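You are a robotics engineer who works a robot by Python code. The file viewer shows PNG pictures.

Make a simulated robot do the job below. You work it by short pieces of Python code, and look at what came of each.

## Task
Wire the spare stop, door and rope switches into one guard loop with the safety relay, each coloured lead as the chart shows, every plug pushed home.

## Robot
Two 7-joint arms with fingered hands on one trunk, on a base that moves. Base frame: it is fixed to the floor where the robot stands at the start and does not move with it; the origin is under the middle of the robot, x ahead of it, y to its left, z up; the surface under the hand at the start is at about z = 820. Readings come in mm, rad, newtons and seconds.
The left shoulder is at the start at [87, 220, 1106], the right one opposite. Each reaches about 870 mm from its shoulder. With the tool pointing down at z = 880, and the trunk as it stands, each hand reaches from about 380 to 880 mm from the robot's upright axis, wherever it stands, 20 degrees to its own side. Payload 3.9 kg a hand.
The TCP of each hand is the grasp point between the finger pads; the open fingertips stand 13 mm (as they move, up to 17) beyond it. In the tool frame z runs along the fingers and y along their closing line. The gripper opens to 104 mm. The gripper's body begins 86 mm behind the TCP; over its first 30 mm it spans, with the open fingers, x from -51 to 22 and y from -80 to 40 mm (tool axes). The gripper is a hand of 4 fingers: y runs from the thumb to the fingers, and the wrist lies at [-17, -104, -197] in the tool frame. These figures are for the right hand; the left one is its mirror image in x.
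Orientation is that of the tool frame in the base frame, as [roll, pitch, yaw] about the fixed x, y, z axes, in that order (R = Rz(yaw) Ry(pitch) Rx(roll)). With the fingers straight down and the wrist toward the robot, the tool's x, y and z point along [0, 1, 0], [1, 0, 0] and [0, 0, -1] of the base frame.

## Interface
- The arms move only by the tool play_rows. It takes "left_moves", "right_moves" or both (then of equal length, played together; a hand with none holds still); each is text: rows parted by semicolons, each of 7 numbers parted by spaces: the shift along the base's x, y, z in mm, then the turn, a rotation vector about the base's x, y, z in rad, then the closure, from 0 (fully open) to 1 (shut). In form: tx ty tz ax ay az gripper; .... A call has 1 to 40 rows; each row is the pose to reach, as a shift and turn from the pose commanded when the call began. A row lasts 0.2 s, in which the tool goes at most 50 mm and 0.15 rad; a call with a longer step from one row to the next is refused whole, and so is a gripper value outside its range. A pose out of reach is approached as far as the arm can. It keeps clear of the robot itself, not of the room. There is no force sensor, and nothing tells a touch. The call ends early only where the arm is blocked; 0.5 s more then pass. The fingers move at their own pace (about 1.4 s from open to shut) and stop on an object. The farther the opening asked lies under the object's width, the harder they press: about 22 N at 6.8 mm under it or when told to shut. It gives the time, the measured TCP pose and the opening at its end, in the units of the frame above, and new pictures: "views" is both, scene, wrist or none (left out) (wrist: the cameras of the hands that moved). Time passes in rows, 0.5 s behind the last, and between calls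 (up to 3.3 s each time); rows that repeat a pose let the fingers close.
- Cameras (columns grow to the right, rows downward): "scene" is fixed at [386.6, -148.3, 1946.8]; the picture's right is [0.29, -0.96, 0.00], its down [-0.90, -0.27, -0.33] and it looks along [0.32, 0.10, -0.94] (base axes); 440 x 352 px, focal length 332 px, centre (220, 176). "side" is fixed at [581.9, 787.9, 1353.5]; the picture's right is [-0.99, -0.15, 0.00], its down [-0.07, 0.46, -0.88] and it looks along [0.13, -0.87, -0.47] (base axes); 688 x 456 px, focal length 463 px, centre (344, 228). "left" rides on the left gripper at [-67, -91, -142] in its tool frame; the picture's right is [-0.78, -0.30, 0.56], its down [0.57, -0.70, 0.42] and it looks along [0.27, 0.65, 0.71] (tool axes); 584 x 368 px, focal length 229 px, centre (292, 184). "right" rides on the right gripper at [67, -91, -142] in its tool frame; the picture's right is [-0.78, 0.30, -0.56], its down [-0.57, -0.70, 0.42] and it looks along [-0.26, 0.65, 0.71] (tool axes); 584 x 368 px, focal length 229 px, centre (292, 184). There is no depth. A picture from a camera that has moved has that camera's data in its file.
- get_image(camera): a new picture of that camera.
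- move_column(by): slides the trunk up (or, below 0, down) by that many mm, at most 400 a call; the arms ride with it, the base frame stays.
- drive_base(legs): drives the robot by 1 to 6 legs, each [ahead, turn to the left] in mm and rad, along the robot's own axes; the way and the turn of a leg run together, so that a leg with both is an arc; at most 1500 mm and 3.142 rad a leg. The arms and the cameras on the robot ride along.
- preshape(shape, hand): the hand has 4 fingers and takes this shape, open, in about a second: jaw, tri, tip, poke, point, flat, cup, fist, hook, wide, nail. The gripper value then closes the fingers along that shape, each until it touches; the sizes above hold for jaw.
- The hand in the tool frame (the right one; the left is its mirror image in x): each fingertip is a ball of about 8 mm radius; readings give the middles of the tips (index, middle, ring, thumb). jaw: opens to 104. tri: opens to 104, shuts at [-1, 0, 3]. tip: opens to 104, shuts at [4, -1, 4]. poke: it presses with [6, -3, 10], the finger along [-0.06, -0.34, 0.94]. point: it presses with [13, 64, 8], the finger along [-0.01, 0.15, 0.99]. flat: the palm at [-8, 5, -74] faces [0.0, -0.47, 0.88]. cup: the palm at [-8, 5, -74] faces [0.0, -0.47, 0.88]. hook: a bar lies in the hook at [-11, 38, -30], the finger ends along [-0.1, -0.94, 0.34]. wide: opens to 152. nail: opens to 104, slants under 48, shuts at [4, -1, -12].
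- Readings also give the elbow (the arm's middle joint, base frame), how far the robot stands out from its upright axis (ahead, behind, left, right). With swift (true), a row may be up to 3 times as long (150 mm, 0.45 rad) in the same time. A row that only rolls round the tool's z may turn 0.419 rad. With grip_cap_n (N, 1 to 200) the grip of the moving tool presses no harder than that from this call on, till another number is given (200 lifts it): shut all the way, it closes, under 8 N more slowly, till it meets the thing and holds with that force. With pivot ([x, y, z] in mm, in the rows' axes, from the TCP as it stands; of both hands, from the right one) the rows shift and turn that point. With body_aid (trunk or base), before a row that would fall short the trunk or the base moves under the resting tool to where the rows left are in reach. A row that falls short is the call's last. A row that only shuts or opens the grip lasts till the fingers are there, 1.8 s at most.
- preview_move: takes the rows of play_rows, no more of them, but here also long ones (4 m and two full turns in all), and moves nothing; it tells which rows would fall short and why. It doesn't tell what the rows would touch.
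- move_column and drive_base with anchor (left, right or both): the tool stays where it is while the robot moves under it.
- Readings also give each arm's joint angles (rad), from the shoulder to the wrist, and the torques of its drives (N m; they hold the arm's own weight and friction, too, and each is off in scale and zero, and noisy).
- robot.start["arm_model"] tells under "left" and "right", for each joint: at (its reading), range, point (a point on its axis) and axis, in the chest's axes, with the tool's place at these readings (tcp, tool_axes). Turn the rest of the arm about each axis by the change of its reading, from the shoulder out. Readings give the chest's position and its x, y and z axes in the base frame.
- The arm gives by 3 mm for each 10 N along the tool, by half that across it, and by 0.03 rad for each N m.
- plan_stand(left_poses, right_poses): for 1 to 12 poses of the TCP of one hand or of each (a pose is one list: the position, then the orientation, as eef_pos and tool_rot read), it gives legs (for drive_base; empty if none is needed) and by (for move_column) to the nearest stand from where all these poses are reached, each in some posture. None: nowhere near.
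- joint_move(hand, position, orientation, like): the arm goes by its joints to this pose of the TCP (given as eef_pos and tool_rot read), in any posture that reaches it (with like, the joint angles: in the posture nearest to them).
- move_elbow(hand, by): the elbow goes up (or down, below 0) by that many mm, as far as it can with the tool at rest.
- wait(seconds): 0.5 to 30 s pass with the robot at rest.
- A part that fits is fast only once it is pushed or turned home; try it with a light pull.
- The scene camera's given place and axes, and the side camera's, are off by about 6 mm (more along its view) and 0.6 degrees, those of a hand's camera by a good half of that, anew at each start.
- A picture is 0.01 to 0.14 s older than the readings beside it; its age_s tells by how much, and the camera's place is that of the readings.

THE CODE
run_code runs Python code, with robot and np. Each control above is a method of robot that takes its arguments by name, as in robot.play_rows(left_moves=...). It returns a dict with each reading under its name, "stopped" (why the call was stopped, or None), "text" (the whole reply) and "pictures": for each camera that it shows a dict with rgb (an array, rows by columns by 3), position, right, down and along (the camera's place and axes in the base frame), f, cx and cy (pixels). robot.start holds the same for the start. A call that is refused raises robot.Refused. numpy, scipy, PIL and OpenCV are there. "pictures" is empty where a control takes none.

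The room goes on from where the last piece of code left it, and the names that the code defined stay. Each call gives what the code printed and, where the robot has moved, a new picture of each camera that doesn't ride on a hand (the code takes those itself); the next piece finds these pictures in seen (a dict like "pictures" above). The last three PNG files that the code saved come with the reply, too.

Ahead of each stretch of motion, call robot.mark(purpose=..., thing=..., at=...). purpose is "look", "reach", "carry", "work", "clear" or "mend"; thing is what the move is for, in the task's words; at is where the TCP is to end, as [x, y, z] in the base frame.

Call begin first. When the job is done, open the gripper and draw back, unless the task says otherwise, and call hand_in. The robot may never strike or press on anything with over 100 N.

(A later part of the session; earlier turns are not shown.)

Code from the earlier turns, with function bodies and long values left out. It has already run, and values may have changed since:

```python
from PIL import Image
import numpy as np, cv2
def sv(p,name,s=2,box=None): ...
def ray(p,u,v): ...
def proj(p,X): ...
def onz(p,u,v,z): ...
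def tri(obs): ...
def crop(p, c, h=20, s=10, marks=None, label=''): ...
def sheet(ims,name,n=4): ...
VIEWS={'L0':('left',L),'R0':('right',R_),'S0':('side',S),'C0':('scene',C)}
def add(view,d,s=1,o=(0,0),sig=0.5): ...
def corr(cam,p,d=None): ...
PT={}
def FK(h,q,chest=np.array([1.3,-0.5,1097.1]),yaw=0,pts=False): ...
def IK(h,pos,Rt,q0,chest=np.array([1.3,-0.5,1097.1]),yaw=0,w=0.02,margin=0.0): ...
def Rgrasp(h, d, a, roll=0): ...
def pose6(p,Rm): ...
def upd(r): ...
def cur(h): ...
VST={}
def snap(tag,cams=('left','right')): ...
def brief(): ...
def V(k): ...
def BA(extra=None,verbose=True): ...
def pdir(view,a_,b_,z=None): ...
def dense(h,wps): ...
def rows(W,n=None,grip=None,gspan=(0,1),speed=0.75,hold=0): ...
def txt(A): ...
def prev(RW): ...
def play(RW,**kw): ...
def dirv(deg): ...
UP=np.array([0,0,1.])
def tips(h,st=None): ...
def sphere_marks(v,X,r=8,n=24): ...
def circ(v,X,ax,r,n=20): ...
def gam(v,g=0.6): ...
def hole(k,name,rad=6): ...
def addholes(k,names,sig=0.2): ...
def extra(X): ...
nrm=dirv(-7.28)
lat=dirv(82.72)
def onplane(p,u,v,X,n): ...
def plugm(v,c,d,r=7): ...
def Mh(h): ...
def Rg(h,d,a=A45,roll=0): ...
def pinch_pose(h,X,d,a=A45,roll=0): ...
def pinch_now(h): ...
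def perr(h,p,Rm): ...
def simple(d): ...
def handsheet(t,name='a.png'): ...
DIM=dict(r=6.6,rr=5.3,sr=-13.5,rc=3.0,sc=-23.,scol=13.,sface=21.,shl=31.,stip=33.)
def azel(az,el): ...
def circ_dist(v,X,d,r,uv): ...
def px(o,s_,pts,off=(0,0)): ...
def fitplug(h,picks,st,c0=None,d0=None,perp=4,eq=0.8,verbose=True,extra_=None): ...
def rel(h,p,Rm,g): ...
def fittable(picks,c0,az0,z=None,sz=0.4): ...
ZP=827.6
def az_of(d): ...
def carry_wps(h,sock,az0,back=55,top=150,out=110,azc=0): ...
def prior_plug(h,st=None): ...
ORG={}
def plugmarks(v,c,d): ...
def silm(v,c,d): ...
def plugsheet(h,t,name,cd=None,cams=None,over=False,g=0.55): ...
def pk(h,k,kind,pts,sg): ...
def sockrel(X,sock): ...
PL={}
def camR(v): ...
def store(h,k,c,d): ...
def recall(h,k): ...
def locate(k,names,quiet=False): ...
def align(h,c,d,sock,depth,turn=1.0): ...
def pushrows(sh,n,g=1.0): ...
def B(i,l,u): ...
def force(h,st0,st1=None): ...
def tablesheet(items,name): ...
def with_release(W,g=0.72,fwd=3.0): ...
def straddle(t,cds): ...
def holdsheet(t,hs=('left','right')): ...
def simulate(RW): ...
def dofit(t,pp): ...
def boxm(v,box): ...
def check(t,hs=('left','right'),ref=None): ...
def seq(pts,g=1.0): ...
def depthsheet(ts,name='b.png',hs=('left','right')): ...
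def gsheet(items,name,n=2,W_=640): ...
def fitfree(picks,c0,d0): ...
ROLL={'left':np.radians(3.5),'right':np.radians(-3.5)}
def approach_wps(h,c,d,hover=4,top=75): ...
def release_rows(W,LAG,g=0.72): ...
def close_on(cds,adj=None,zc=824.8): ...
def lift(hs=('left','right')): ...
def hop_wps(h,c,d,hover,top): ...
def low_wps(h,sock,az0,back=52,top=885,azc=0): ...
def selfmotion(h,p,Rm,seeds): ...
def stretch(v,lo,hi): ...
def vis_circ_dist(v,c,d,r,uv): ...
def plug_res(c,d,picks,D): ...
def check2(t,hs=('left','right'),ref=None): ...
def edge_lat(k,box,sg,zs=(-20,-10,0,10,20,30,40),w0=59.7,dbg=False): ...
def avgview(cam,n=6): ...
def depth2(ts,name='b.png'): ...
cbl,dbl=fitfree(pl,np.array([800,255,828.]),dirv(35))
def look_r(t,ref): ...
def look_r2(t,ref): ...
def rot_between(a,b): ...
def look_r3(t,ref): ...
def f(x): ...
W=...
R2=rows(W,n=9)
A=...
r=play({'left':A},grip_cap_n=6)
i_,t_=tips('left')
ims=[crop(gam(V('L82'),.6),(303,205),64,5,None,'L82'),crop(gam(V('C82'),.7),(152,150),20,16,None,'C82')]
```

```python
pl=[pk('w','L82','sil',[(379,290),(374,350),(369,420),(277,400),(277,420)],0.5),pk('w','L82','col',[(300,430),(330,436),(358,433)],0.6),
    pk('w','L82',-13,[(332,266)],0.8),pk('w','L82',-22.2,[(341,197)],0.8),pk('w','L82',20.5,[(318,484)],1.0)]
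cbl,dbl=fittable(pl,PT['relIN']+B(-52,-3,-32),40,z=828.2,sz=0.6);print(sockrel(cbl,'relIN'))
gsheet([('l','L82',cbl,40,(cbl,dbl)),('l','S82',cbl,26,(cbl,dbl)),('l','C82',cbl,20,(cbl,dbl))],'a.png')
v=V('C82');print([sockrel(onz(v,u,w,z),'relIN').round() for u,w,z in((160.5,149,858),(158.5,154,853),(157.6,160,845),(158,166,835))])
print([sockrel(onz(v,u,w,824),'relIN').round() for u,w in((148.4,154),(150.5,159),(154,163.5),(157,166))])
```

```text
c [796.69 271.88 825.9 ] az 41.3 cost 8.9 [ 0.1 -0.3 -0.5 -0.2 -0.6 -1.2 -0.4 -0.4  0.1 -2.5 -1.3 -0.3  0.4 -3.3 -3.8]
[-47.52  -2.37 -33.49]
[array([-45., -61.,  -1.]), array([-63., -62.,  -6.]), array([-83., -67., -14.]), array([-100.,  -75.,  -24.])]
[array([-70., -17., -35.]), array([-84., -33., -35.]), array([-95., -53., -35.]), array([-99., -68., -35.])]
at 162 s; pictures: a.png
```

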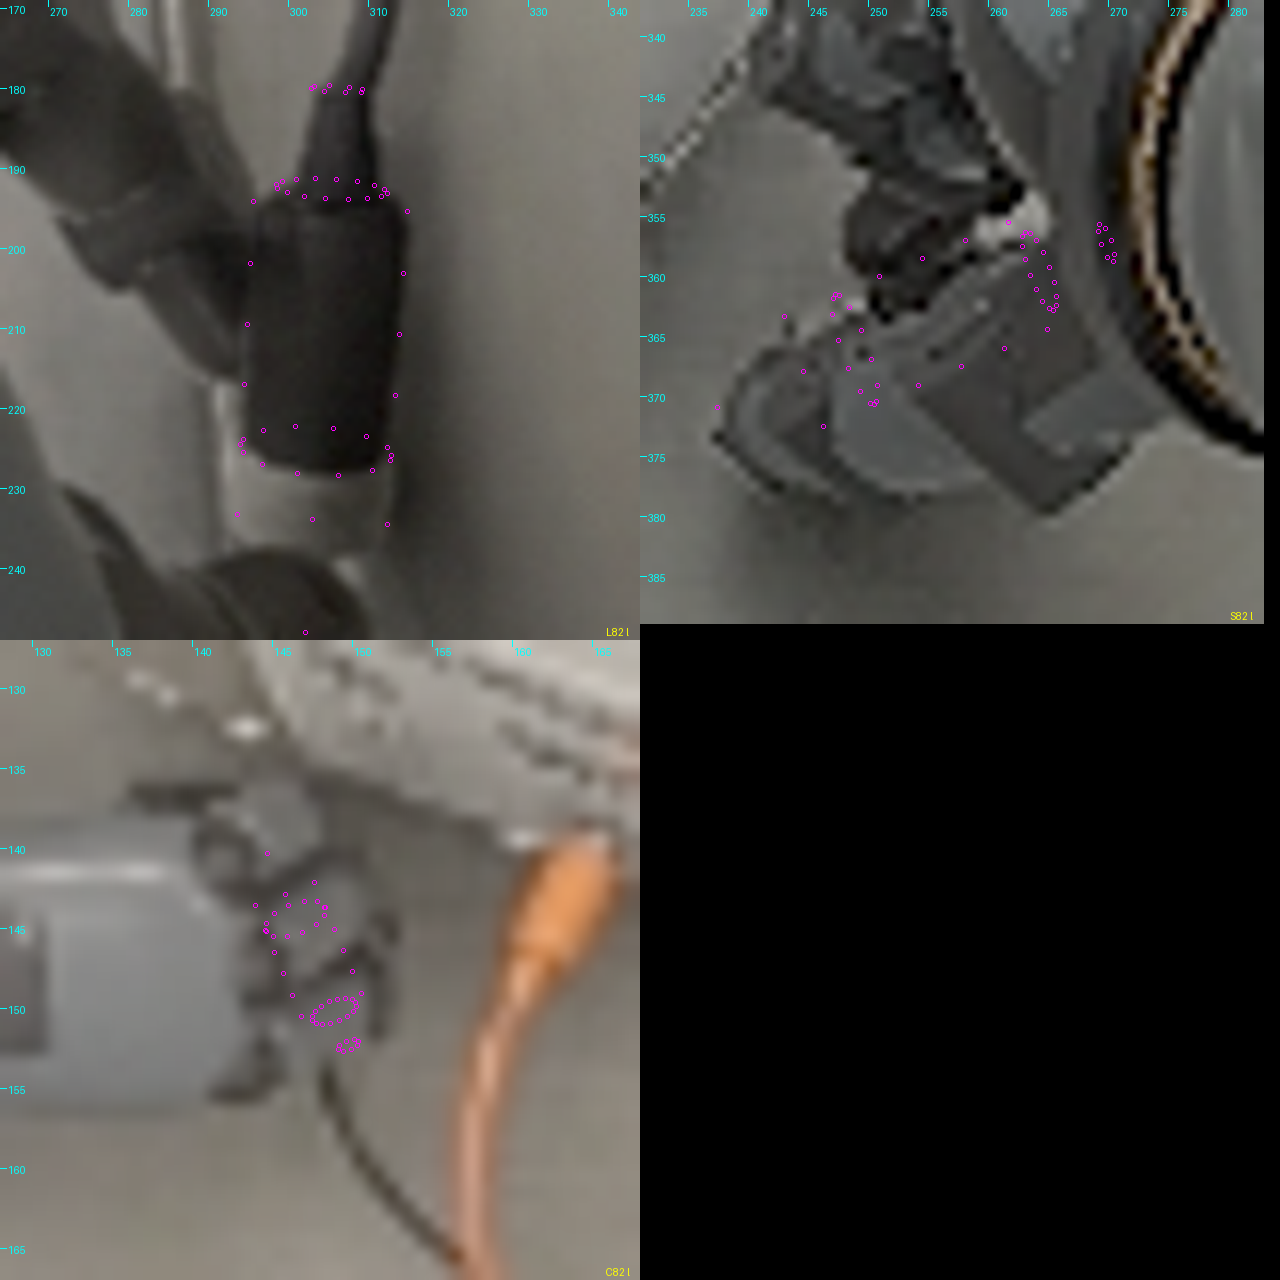

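```python
dbl=dirv(41.3);cbl=PT['relIN']+B(-51.5,1,0);cbl[2]=ZP
g=cbl-4.5*dbl;g[2]=833.5
Xm=PT['relIN']+B(-45,5,0);Xm[2]=837
W={'left':[pinch_pose('left',Xm,dirv(16),roll=ROLL['left']),pinch_pose('left',g,dbl,roll=ROLL['left'])]}
RW=rows(W,n=10,grip=0.70,gspan=(0,0.1));prev(RW);simulate(RW)
robot.mark(purpose='mend',thing='fallen black plug: straddle its barrel',at=[float(x) for x in W['left'][-1][0]])
r=play(RW);print(r['stopped'],perr('left',*W['left'][-1]))
snap(83,('left','side','scene'))
i_,t_=tips('left');print(sockrel(i_,'relIN'),sockrel(t_,'relIN'),sockrel(pinch_now('left'),'relIN'),np.linalg.norm(i_-t_))
gsheet([('l','L83',cbl-5*dbl,32,(cbl,dbl)),('l','S83',cbl,26,(cbl,dbl))],'a.png')
```

```text
10 rows: every row is in reach
left fingertips at the last pose, as now bent (base frame): [[799.0, 259.0, 833.0], [763.0, 258.0, 881.0], [762.0, 268.0, 899.0], [775.0, 285.0, 834.0]]
left elbow min z 1061.0 at [ 341.  447. 1061.] end [ 364.  457. 1111.] q end [ 0.75  1.17 -1.36  1.7  -0.25 -0.67  0.97] err 0.0
None (array([-1.39,  1.04, -1.83]), array([-0.8, -2.3,  4.3]))
[-39.6  -16.61 -27.84] [-74.9   13.51 -28.21] [-55.97  -1.52 -27.72] 46.404310144640654
at 164 s; pictures: scene, side, a.png
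```

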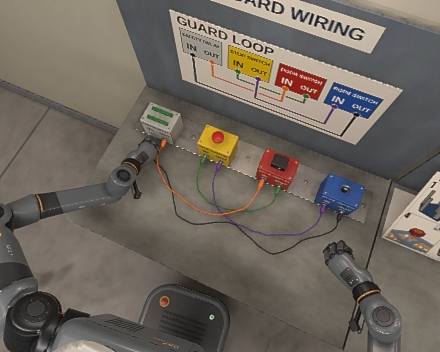

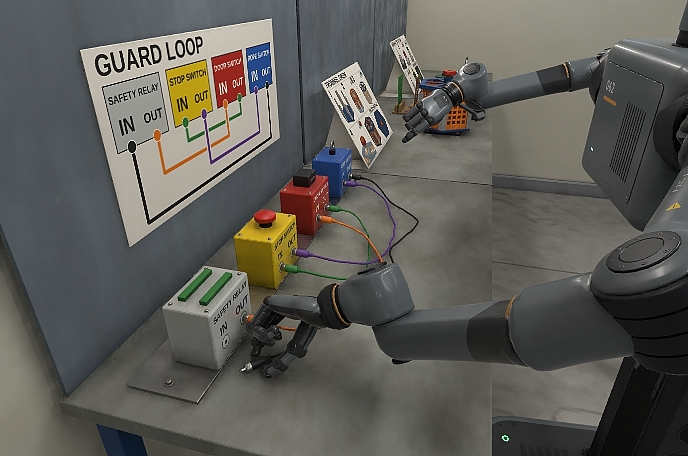

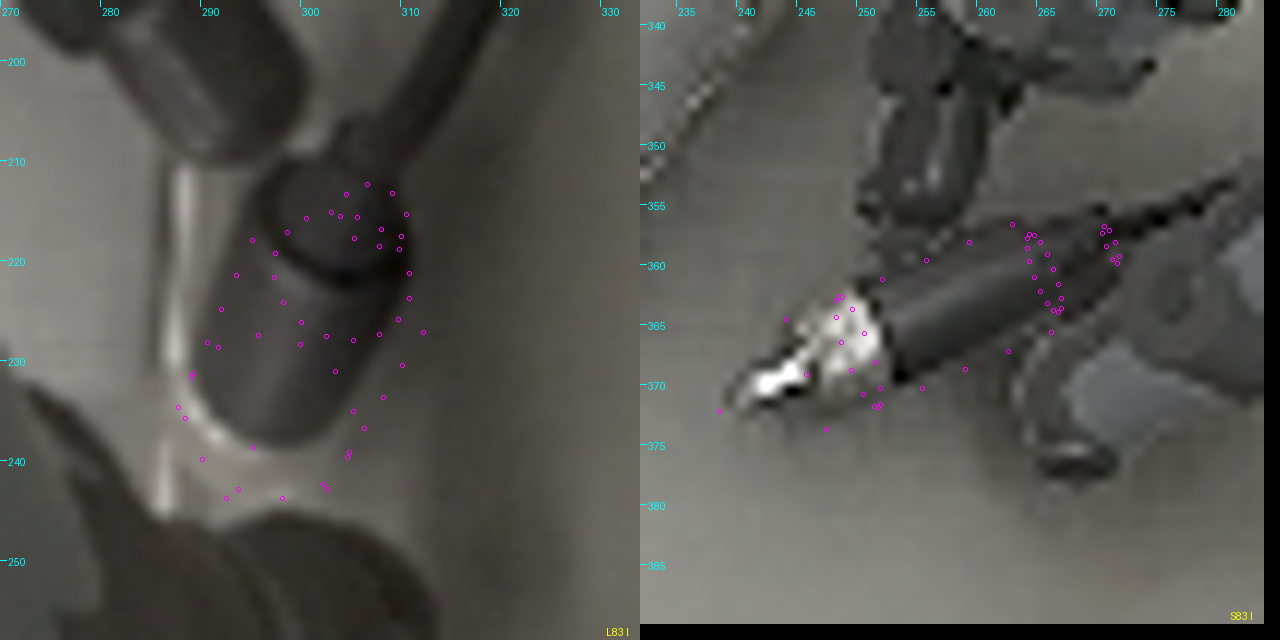

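```python
pl=[pk('l','L83','sil',[(250,195),(222,270),(195,350),(410,270),(375,340),(340,405)],0.5),pk('l','L83','ring',[(270,215),(295,260),(345,283),(395,260)],0.5),pk('l','L83','col',[(225,425),(280,447)],0.6),
    pk('l','S83','sil',[(900,272),(960,243),(1020,222),(930,368),(990,338),(1040,312)],0.5),pk('l','S83','col',[(880,330),(892,370)],0.6),pk('l','S83','stip',[(730,400)],0.8)]
cbl,dbl=fittable(pl,cbl,41,z=827.6,sz=0.8);print(sockrel(cbl,'relIN'))
gsheet([('l','L83',cbl-5*dbl,32,(cbl,dbl)),('l','S83',cbl,26,(cbl,dbl))],'a.png')
ims=[]
for k in [k for k in VIEWS if k[0]=='L' and k[1:].isdigit() and int(k[1:]) in (11,12,13,14,15,16,22,23,24,25,26,27,30,34,43,44,46,47,49,52,53,54,55,56)]:
    ims.append(crop(gam(V(k),.5),(299,225),20,6,None,k))
sheet(ims,'b.png',6)
```

```text
c [793.71 271.66 827.62] az 42.4 cost 14.5 [-0.6 -1.  -2.1 -2.5 -2.  -2.   0.7  0.3  0.5 -0.6 -1.1 -0.6 -3.  -2.6 -3.4  0.5  0.  -0.5  0.  -0.4 -0.1 -1.   0. ]
[-50.45  -2.96 -31.78]
at 164 s; pictures: a.png, b.png
```

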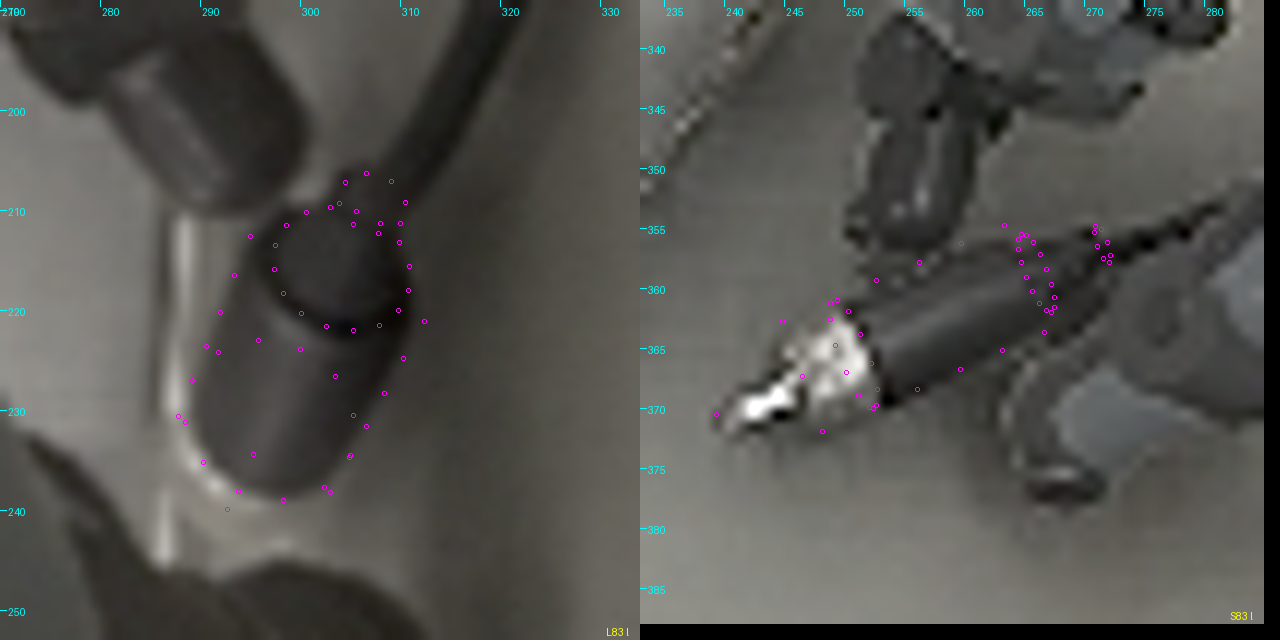

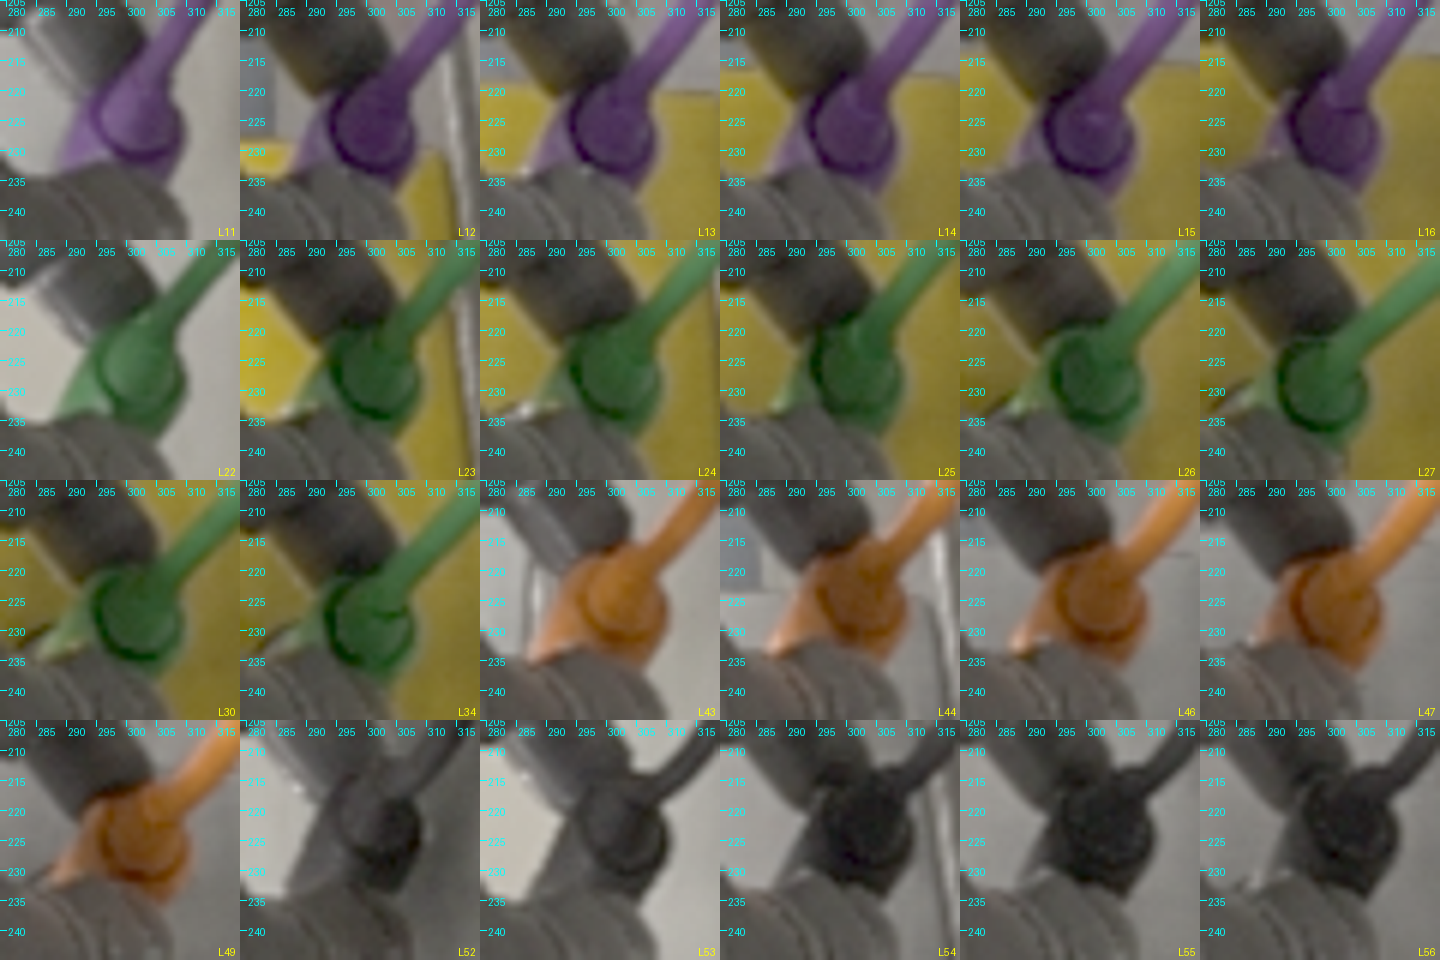

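```python
robot.mark(purpose='mend',thing='fallen black plug: pinch',at=[float(x) for x in cbl])
close_on({'left':(cbl,dbl)},{'left':-2.2*dbl},824.8)
snap(84,('left','side'));holdsheet(84,('left',));print(force('left',VST['L83']),sockrel(pinch_now('left'),'relIN'))
```

```text
left [ 0.35 -6.67 -6.87  0.    0.    0.02  0.8 ]
left tips [796.37 255.47 829.34] [779.16 275.22 832.67] dist 26.4 gap 17.9
[-1.1 -0.7 -7.2] [-55.49  -9.   -30.22]
at 166 s; pictures: scene, side, a.png
```

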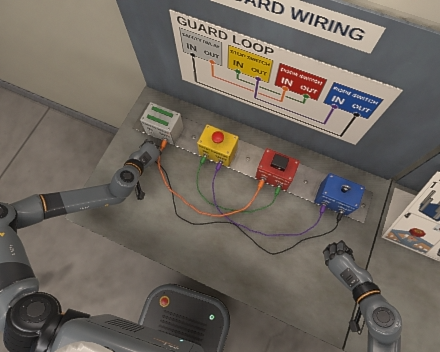

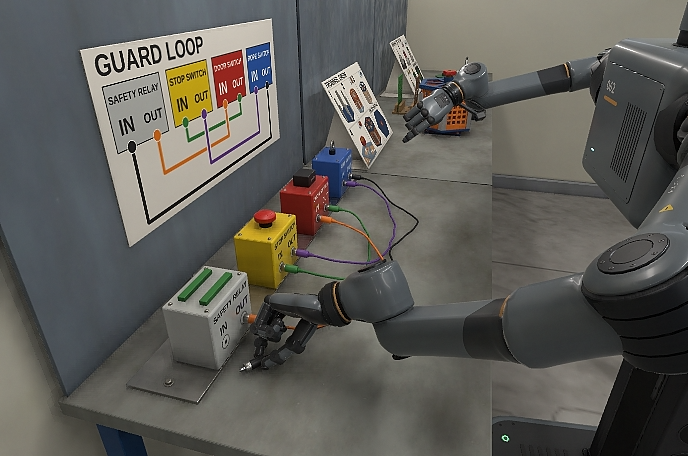

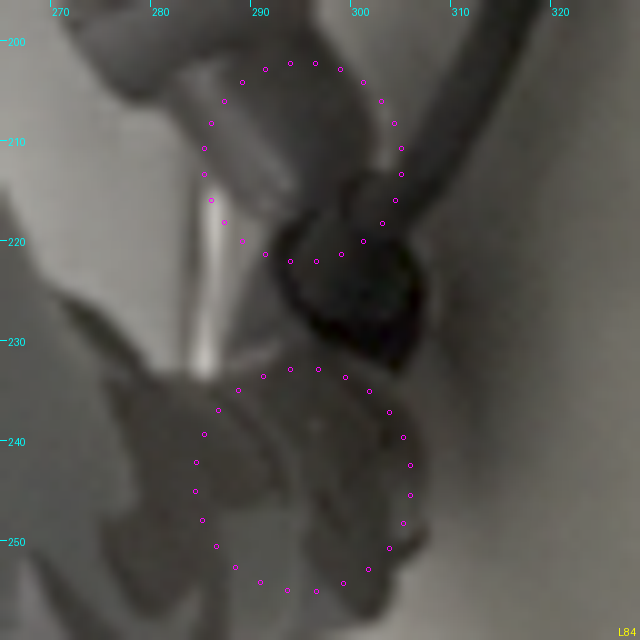

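```python
X0=pinch_now('left');Xa=X0+UP*9;Xb=PT['relIN']+B(-58,-1,-8);Xc=PT['relIN']+B(-54,0,3.5)
W={'left':[pinch_pose('left',Xa,dirv(41),roll=ROLL['left']),pinch_pose('left',Xb,dirv(15),roll=ROLL['left']*.5),pinch_pose('left',Xc,dirv(-6.3))]}
RW=rows(W,n=13);RW['left'][:,2]+=np.linspace(1.5,3.5,13);prev(RW)
robot.mark(purpose='carry',thing='black plug to relay IN',at=[float(x) for x in W['left'][-1][0]])
r=play(RW,grip_cap_n=7);print(r['stopped'],perr('left',*W['left'][-1]))
snap(85,('left','side','scene'));i_,t_=tips('left');print(sockrel(i_,'relIN'),sockrel(t_,'relIN'),np.linalg.norm(i_-t_))
c_,d_=prior_plug('left')
gsheet([('l','L85',c_-9*d_,16,None),('l','S85',c_+20*d_,16,None)],'a.png')
print(edge_lat('L85','rel',1))
```

```text
13 rows: every row is in reach
left fingertips at the last pose, as now bent (base frame): [[788.0, 260.0, 864.0], [760.0, 287.0, 915.0], [769.0, 294.0, 932.0], [792.0, 287.0, 864.0]]
None (array([-0.2 , -0.96,  0.13]), array([ 7.8, -1.7, -4. ]))
[-54.65 -14.54   3.03] [-54.77  12.52   4.52] 27.108301311590917
(np.float64(55.5), np.float64(1.6), np.float64(60.4), np.float64(-2.6))
at 169 s; pictures: scene, side, a.png
```

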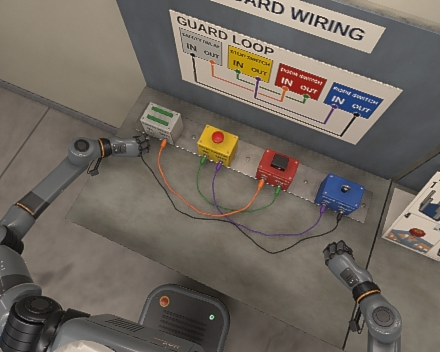

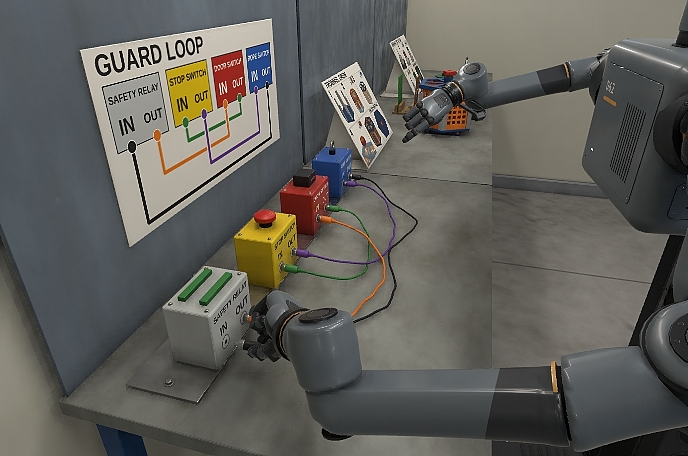

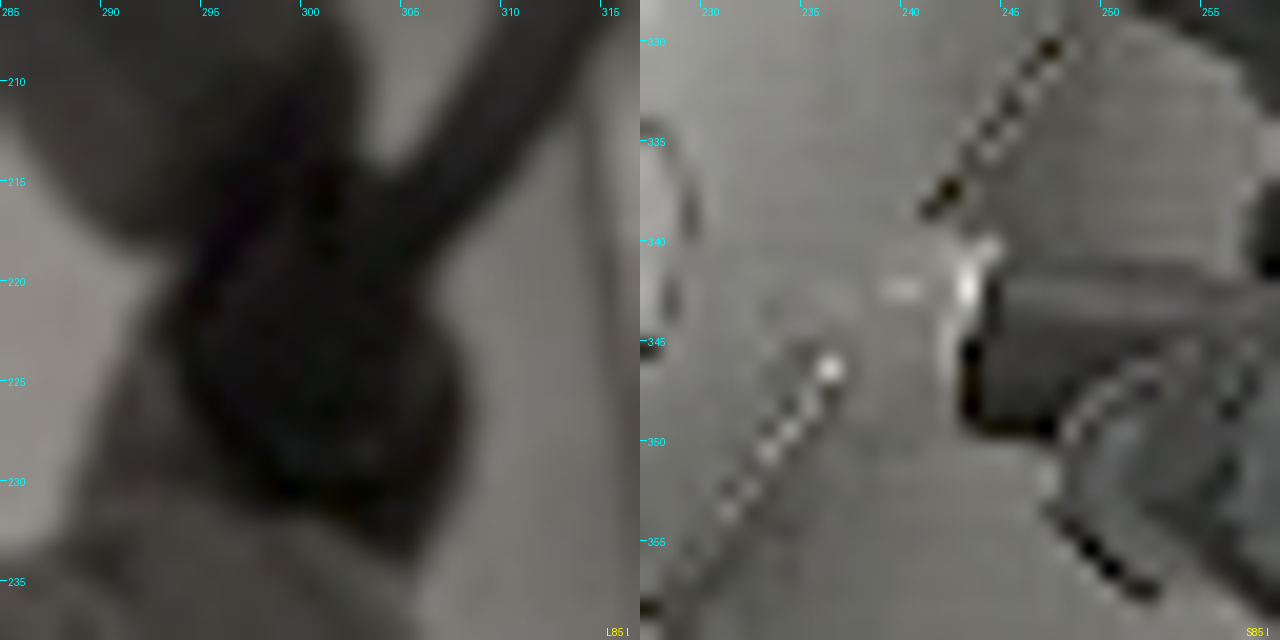

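```python
pL=[pk('l','L85','ring',[(205,275),(192,350),(225,440),(280,495),(350,500),(430,455)],0.7),
    pk('l','L85','sil',[(135,330),(100,420),(72,510),(462,450),(440,505),(415,565)],0.5),
    pk('l','S85','sil',[(1030,258),(1100,262),(1170,268),(985,440),(1040,446)],0.45),pk('l','S85','col',[(960,385),(968,340),(985,290)],0.6),pk('l','S85','stip',[(760,320)],2.0)]
dofit(85,{'left':pL});c,d=PL['left']
v=V('L85');a=crop(stretch(v,0,60),proj(v,c-9*d),16,20,plugmarks(v,c,d),'L85')
v=V('S85');b=crop(stretch(v,30,140),proj(v,c+20*d),16,20,plugmarks(v,c,d),'S85')
v=V('L85');cc=(PT['relIN']+PT['relOUT'])/2;m=[proj(v,cc+B(0,60,z)) for z in np.arange(-32,20,4)]
e=crop(stretch(v,30,150),proj(v,cc+B(0,60,-12)),32,10,m,'L85')
v=V('C85');f_=crop(stretch(v,30,170),proj(v,c+20*d),10,32,[proj(v,c+s_*d) for s_ in(0,13,21,31.6)]+[proj(v,PT['relIN'])],'C85')
sheet([a,b,e,f_],'a.png',2)
```

```text
left c [798.65 273.83 860.49] az,el [-9.52 -4.18] +- [2.19 1.86] tip [829.73 268.62 858.19] +- [0.92 1.66 1.35]
   pinch at s -9.0 off axis [-0.05 -1.18  2.02] cost 8.2 / 25 perp 2.7 res [-0.  -0.9 -0.5  0.9  0.8  0.4 -1.  -0.3 -0.3 -2.6 -2.2 -1.9 -1.2 -0.3  0.3 -0.1 -0.5 -0.1 -0.3 -0.3  0.9 -0.3  0.7  0.5 -1.3]
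  tip rel socket (in, left, up) [-14.33  -1.41  -1.2 ] rear [-58.78   0.32   2.05]
at 169 s; pictures: a.png
```

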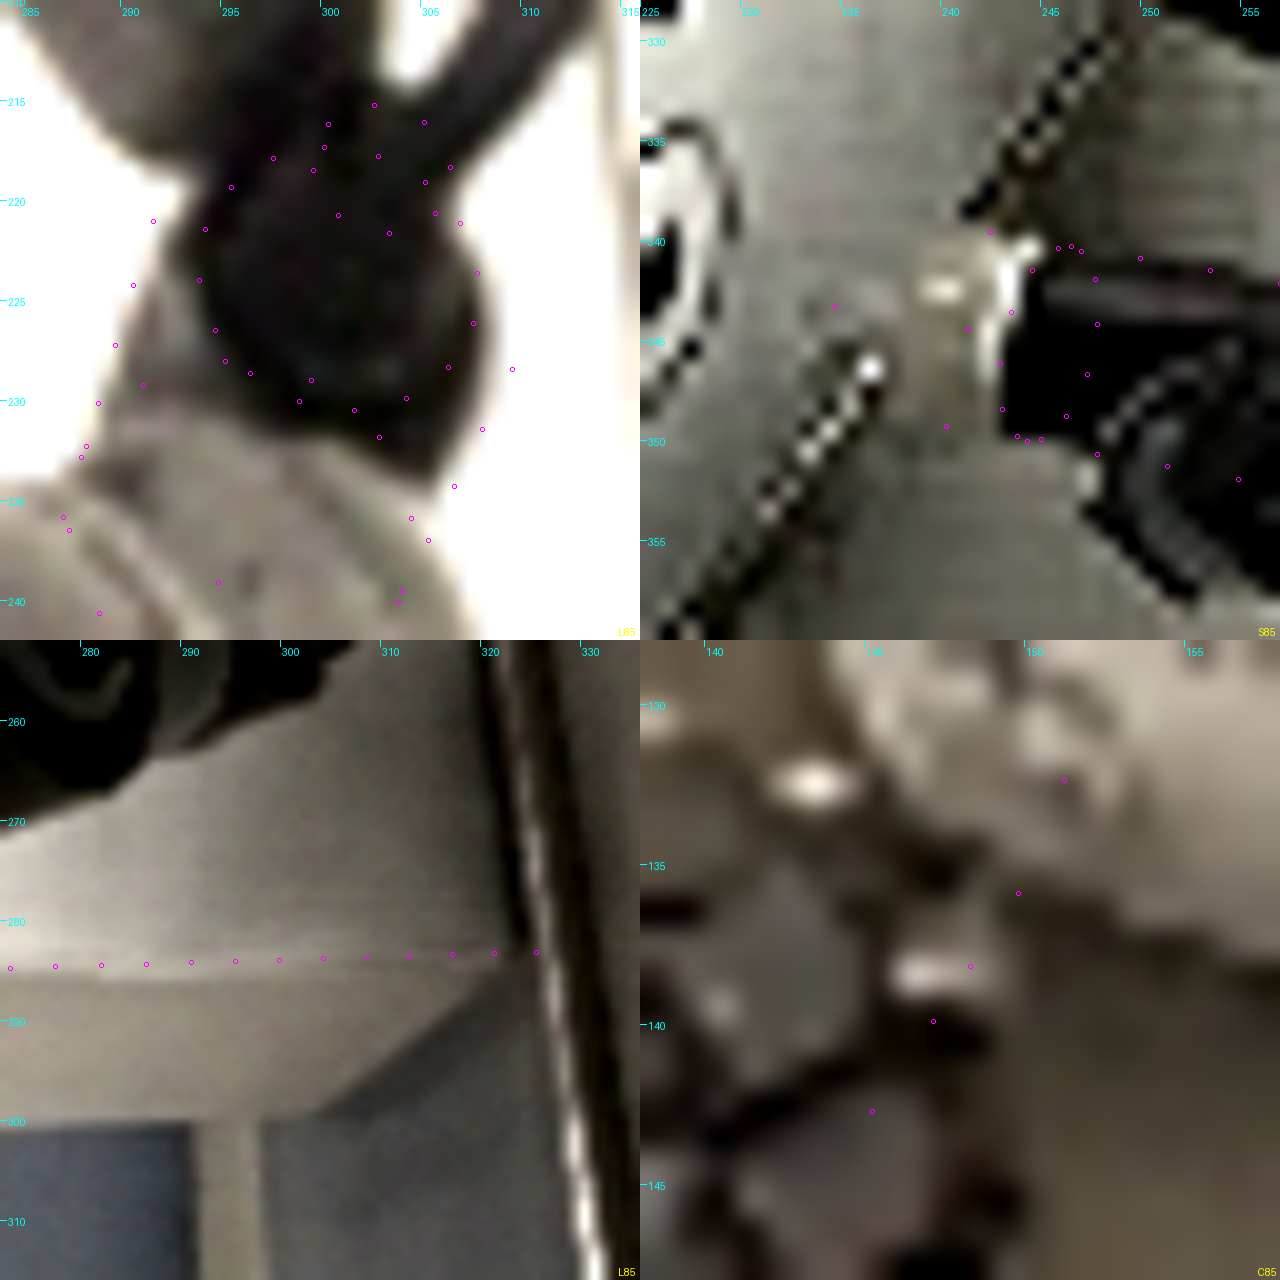

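```python
def shifted(k,e):
    w=dict(V(k));w['position']=np.array(w['position'])+e;return w
r0=DIM['r'];DIM['r']=6.85
vs=shifted('S85',1.3*lat)
pL2=[(vs if p[0]=='S85' else p[0],)+tuple(p[1:]) for p in pL]
c,d=fitplug('left',pL2,VST['L85'],*prior_plug('left'),perp=5,eq=1.5);DIM['r']=r0
store('left','L85',c,d);c=c-1.3*lat;PL['left']=(c,d)
print('tip',sockrel(c+31.6*d,'relIN'),'rear',sockrel(c-13*d,'relIN'))
```

```text
left c [798.62 275.52 861.43] az,el [-3.9  -1.62] +- [2.35 2.22] tip [830.13 273.37 860.54] +- [0.68 1.9  1.65]
   pinch at s -8.8 off axis [-0.09 -1.98  1.49] cost 4.6 / 25 perp -3.0 res [-0.  -1.4 -0.8  0.7  0.7  0.5 -0.4  0.1 -0.1 -1.2 -1.  -0.7 -0.5  0.1  0.4  0.4  0.2  0.2 -0.2 -0.3  0.3 -0.2  1.3 -0.6 -1.2]
tip [-14.53   2.05   1.15] rear [-59.04  -0.58   2.41]
at 169 s; pictures: none, as the robot has not moved
```

```python
DIM['r']=6.85
c,d=fitplug('left',pL2,VST['L85'],*prior_plug('left'),perp=5,eq=1.5,extra_=lambda c,d:[(az_of(d)+7.3)/1.3]);DIM['r']=r0
store('left','L85',c,d);c=c-1.3*lat;PL['left']=(c,d)
print('tip',sockrel(c+31.6*d,'relIN'),'rear',sockrel(c-13*d,'relIN'))
p1,R1_=align('left',c+1.3*lat,d,'relIN',-3.0);p1=p1+1.3*lat
RW=rows({'left':[(p1,R1_)]},n=4);print(RW['left'][-1].round(3))
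robot.mark(purpose='carry',thing='black plug to relay IN',at=[float(x) for x in p1])
r=play(RW);print(r['stopped'])
def look_l(t,ref=None):
    snap(t,('left','side'));i_,t_=tips('left');c,d=recall('left','L%d'%t);X=PT['relIN']
    print('tip',sockrel(c+31.6*d,'relIN'),'rear',sockrel(c-13*d,'relIN'),'fingers',sockrel(i_,'relIN'),sockrel(t_,'relIN'),np.linalg.norm(i_-t_).round(1),'F',force('left',VST[ref]) if ref else '')
    ims=[]
    for tt in(t-1,t):
        v=V('L%d'%tt);ims.append(crop(gam(v,.5),(299,224),14,15,[proj(v,X-s_*nrm) for s_ in(20,30,40,50,60)],'L%d'%tt))
    v=V('L%d'%t);cc=(PT['relIN']+PT['relOUT'])/2;ims.append(crop(stretch(v,30,150),proj(v,cc+B(0,60,-16)),21,10,[proj(v,cc+B(0,60,z)) for z in np.arange(-32,20,4)],'edge'))
    for tt in(t-1,t):
        v=V('S%d'%tt);ims.append(crop(stretch(v,10,150),proj(v,X-9*nrm),10,21,circ(v,X-8.6*nrm,nrm,7,14)+[proj(v,X-s_*nrm) for s_ in(0,4,8,12,16,20,24)],'S%d'%tt))
    sheet(ims,'a.png',3)
look_l(86)
```

```text
left c [798.61 275.05 861.13] az,el [-6.24 -3.2 ] +- [1.45 1.76] tip [829.98 271.62 859.37] +- [0.79 1.26 1.31]
   pinch at s -8.8 off axis [-0.12 -1.87  1.54] cost 5.5 / 26 perp -0.6 res [-0.  -1.5 -1.2  0.3  0.4  0.5 -0.5  0.3  0.4 -1.2 -1.  -0.8 -0.8 -0.2  0.2  0.8  0.5  0.4 -0.1 -0.2  0.6 -0.3  1.2 -0.1 -1.2  0.8]
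tip [-14.46   0.29  -0.02] rear [-58.99  -0.52   2.46]
[10.96 -0.96 -2.2  -0.01 -0.06 -0.02  1.  ]
None
tip [-2.94  3.34  0.77] rear [-47.54   3.2    0.89] fingers [-41.46 -12.22   1.41] [-40.78  13.88   3.15] 26.2 F
at 170 s; pictures: scene, side, a.png
```

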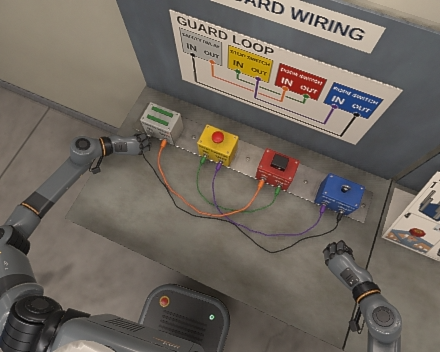

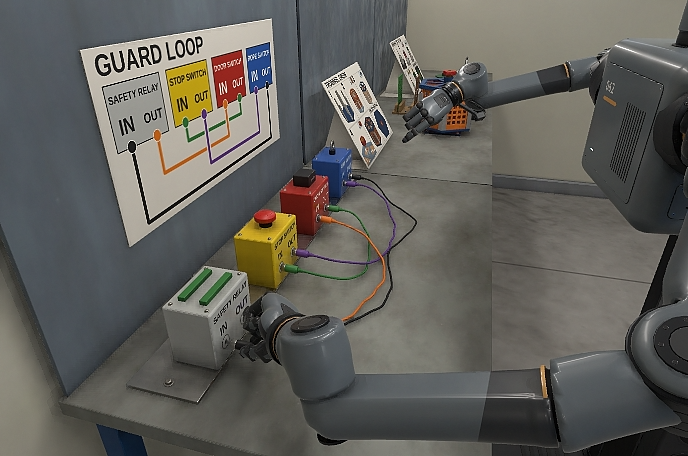

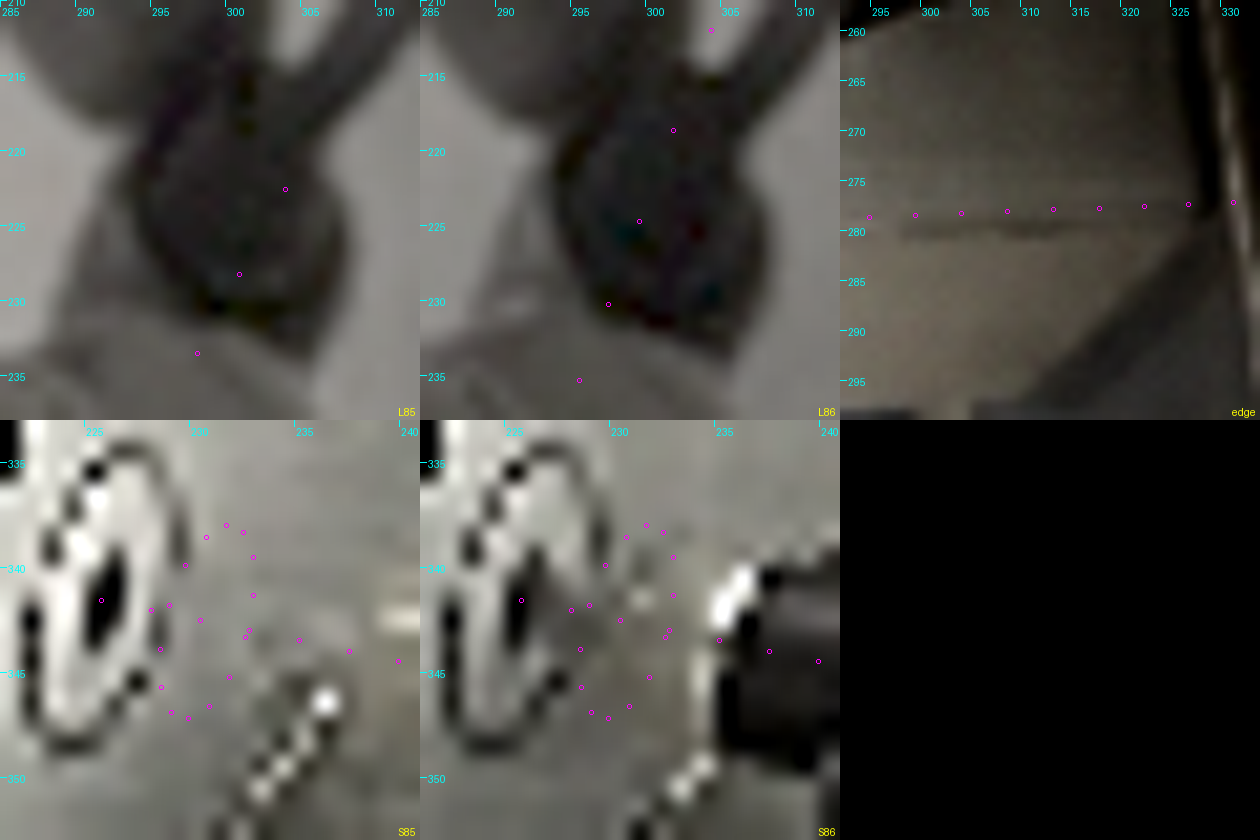

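```python
robot.mark(purpose='work',thing='black plug: enter relay IN',at=[float(x) for x in cur('left')[0]+4*nrm])
r=play({'left':seq([(0,-1.6,0.1),(1.2,-1.8,0.1),(2.8,-1.8,0.1),(4.3,-1.8,0.1)])});print(r['stopped'])
look_l(87,'L86')
```

```text
None
tip [-0.46  0.04 -1.05] rear [-45.06  -0.01  -0.96] fingers [-38.56 -15.18   0.01] [-37.89  10.93   1.75] 26.2 F [ 3.1 -0.2 -0.1]
at 171 s; pictures: scene, side, a.png
```

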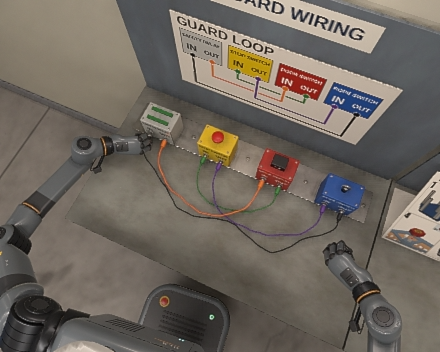

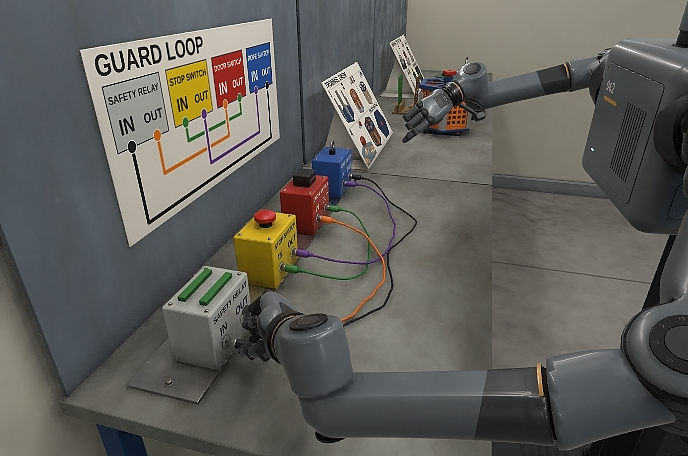

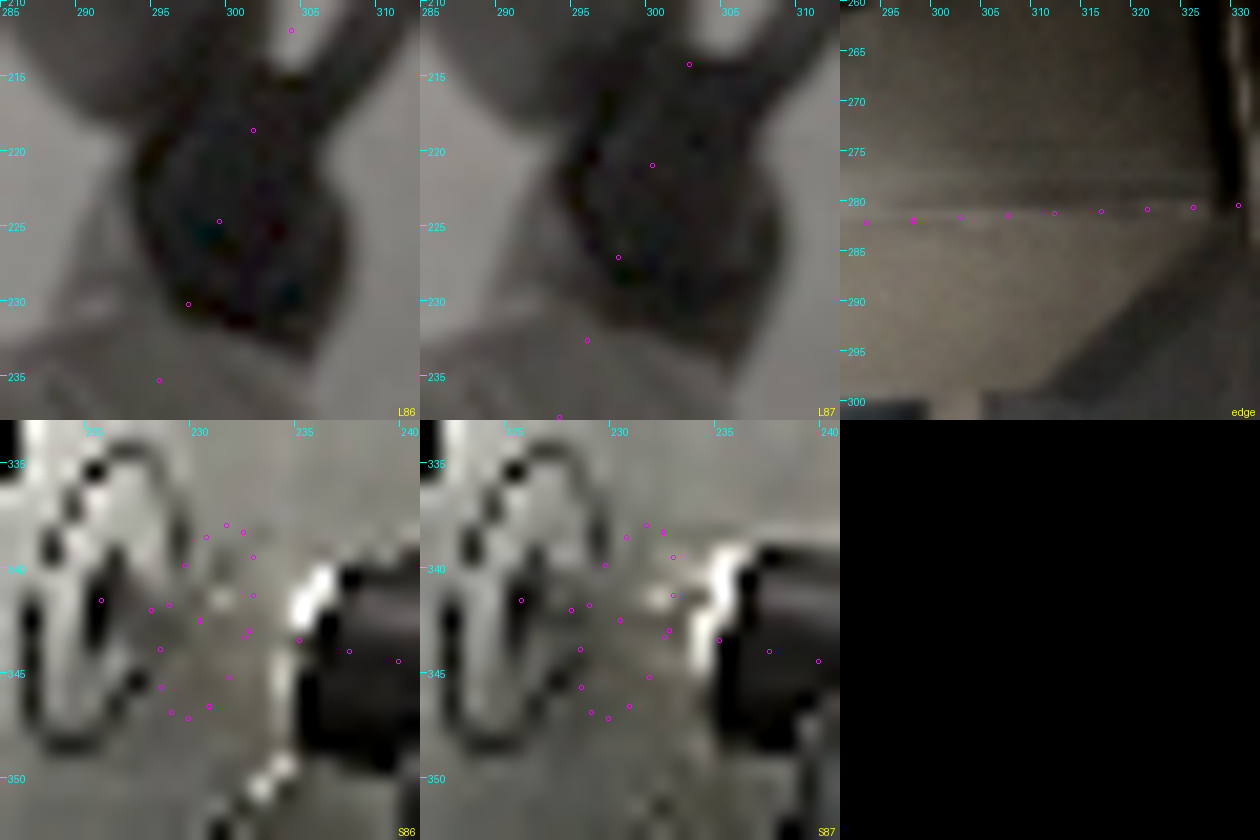

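```python
robot.mark(purpose='work',thing='black plug: enter relay IN',at=[float(x) for x in cur('left')[0]+B(2,1.6,1.7)])
r=play({'left':seq([(-2,0.5,0.6),(-2.2,1.5,1.6),(-1,1.6,1.7),(0.3,1.6,1.7),(1.2,1.6,1.7)])});print(r['stopped'])
look_l(88,'L86')
```

```text
None
tip [0.85 1.13 0.31] rear [-43.75   1.07   0.36] fingers [-36.63  -7.45   0.25] [-34.9    7.02   4.82] 15.3 F [ 0.6 -0.3 -0.3]
at 172 s; pictures: scene, side, a.png
```

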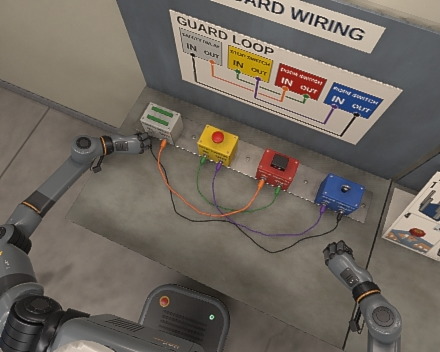

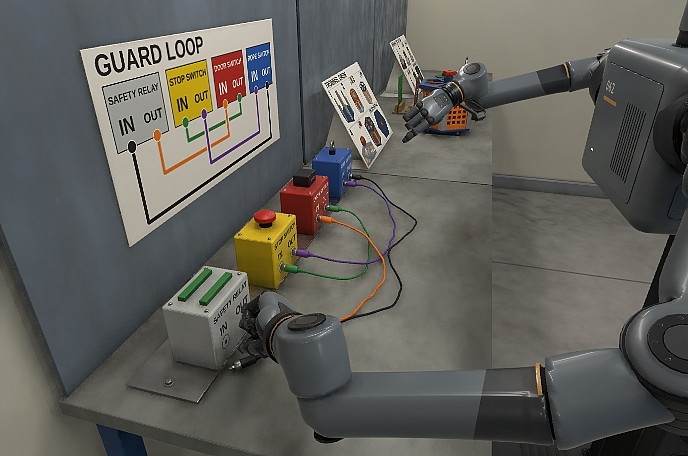

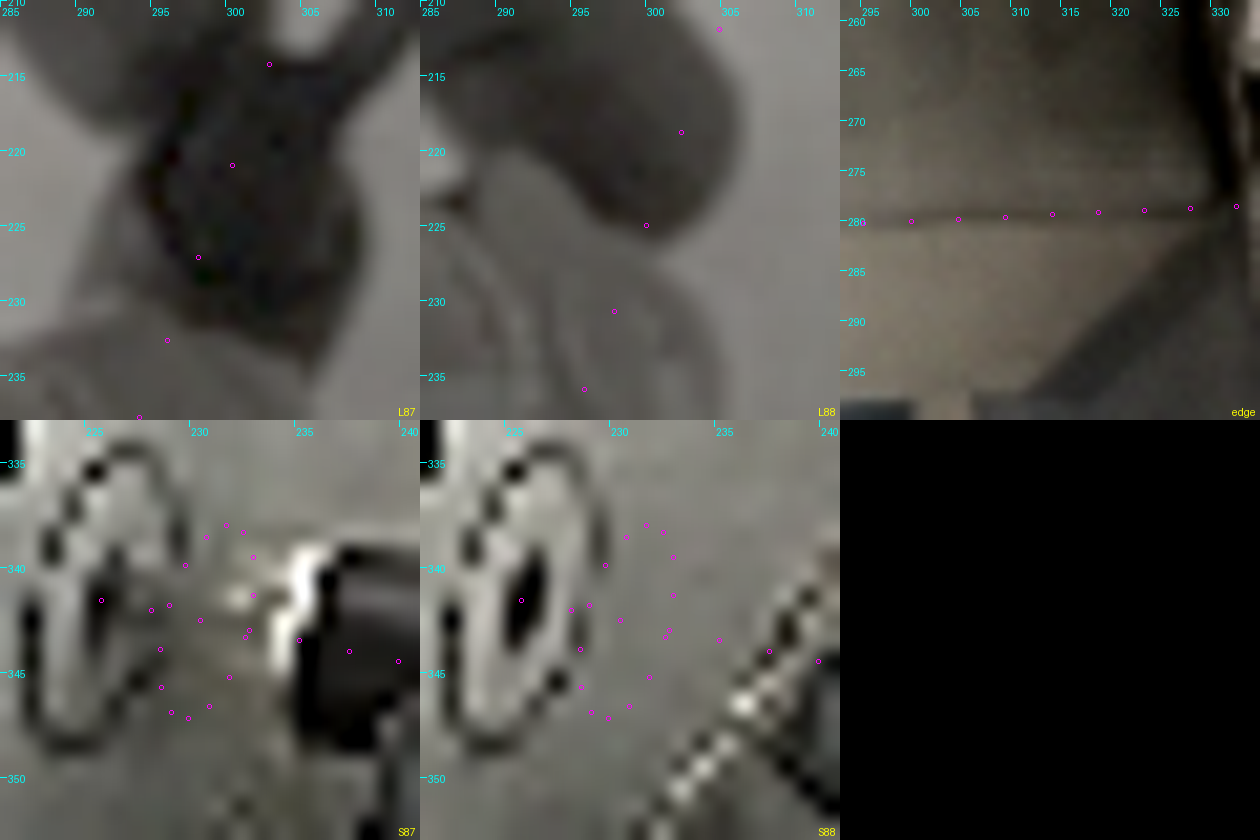

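```python
snap(89,('left','side','scene'))
ims=[crop(gam(V('L89'),.65),(335,240),53,6,None,'L89'),crop(gam(V('S89'),.7),(243,362),20,16,None,'S89'),crop(gam(V('C89'),.7),(150,145),20,16,None,'C89')]
ims[0]=ims[0].resize((636,636));c_=Image.new('RGB',(640,640));c_.paste(ims[0],(0,0));ims[0]=c_
ORG[('l','L89')]=((335-53,240-53),6,(0,0));ORG[('l','S89')]=((223,342),16,(640,0));ORG[('l','C89')]=((130,125),16,(0,640))
sheet(ims,'a.png',2)
```

```text
at 172 s; pictures: a.png
```

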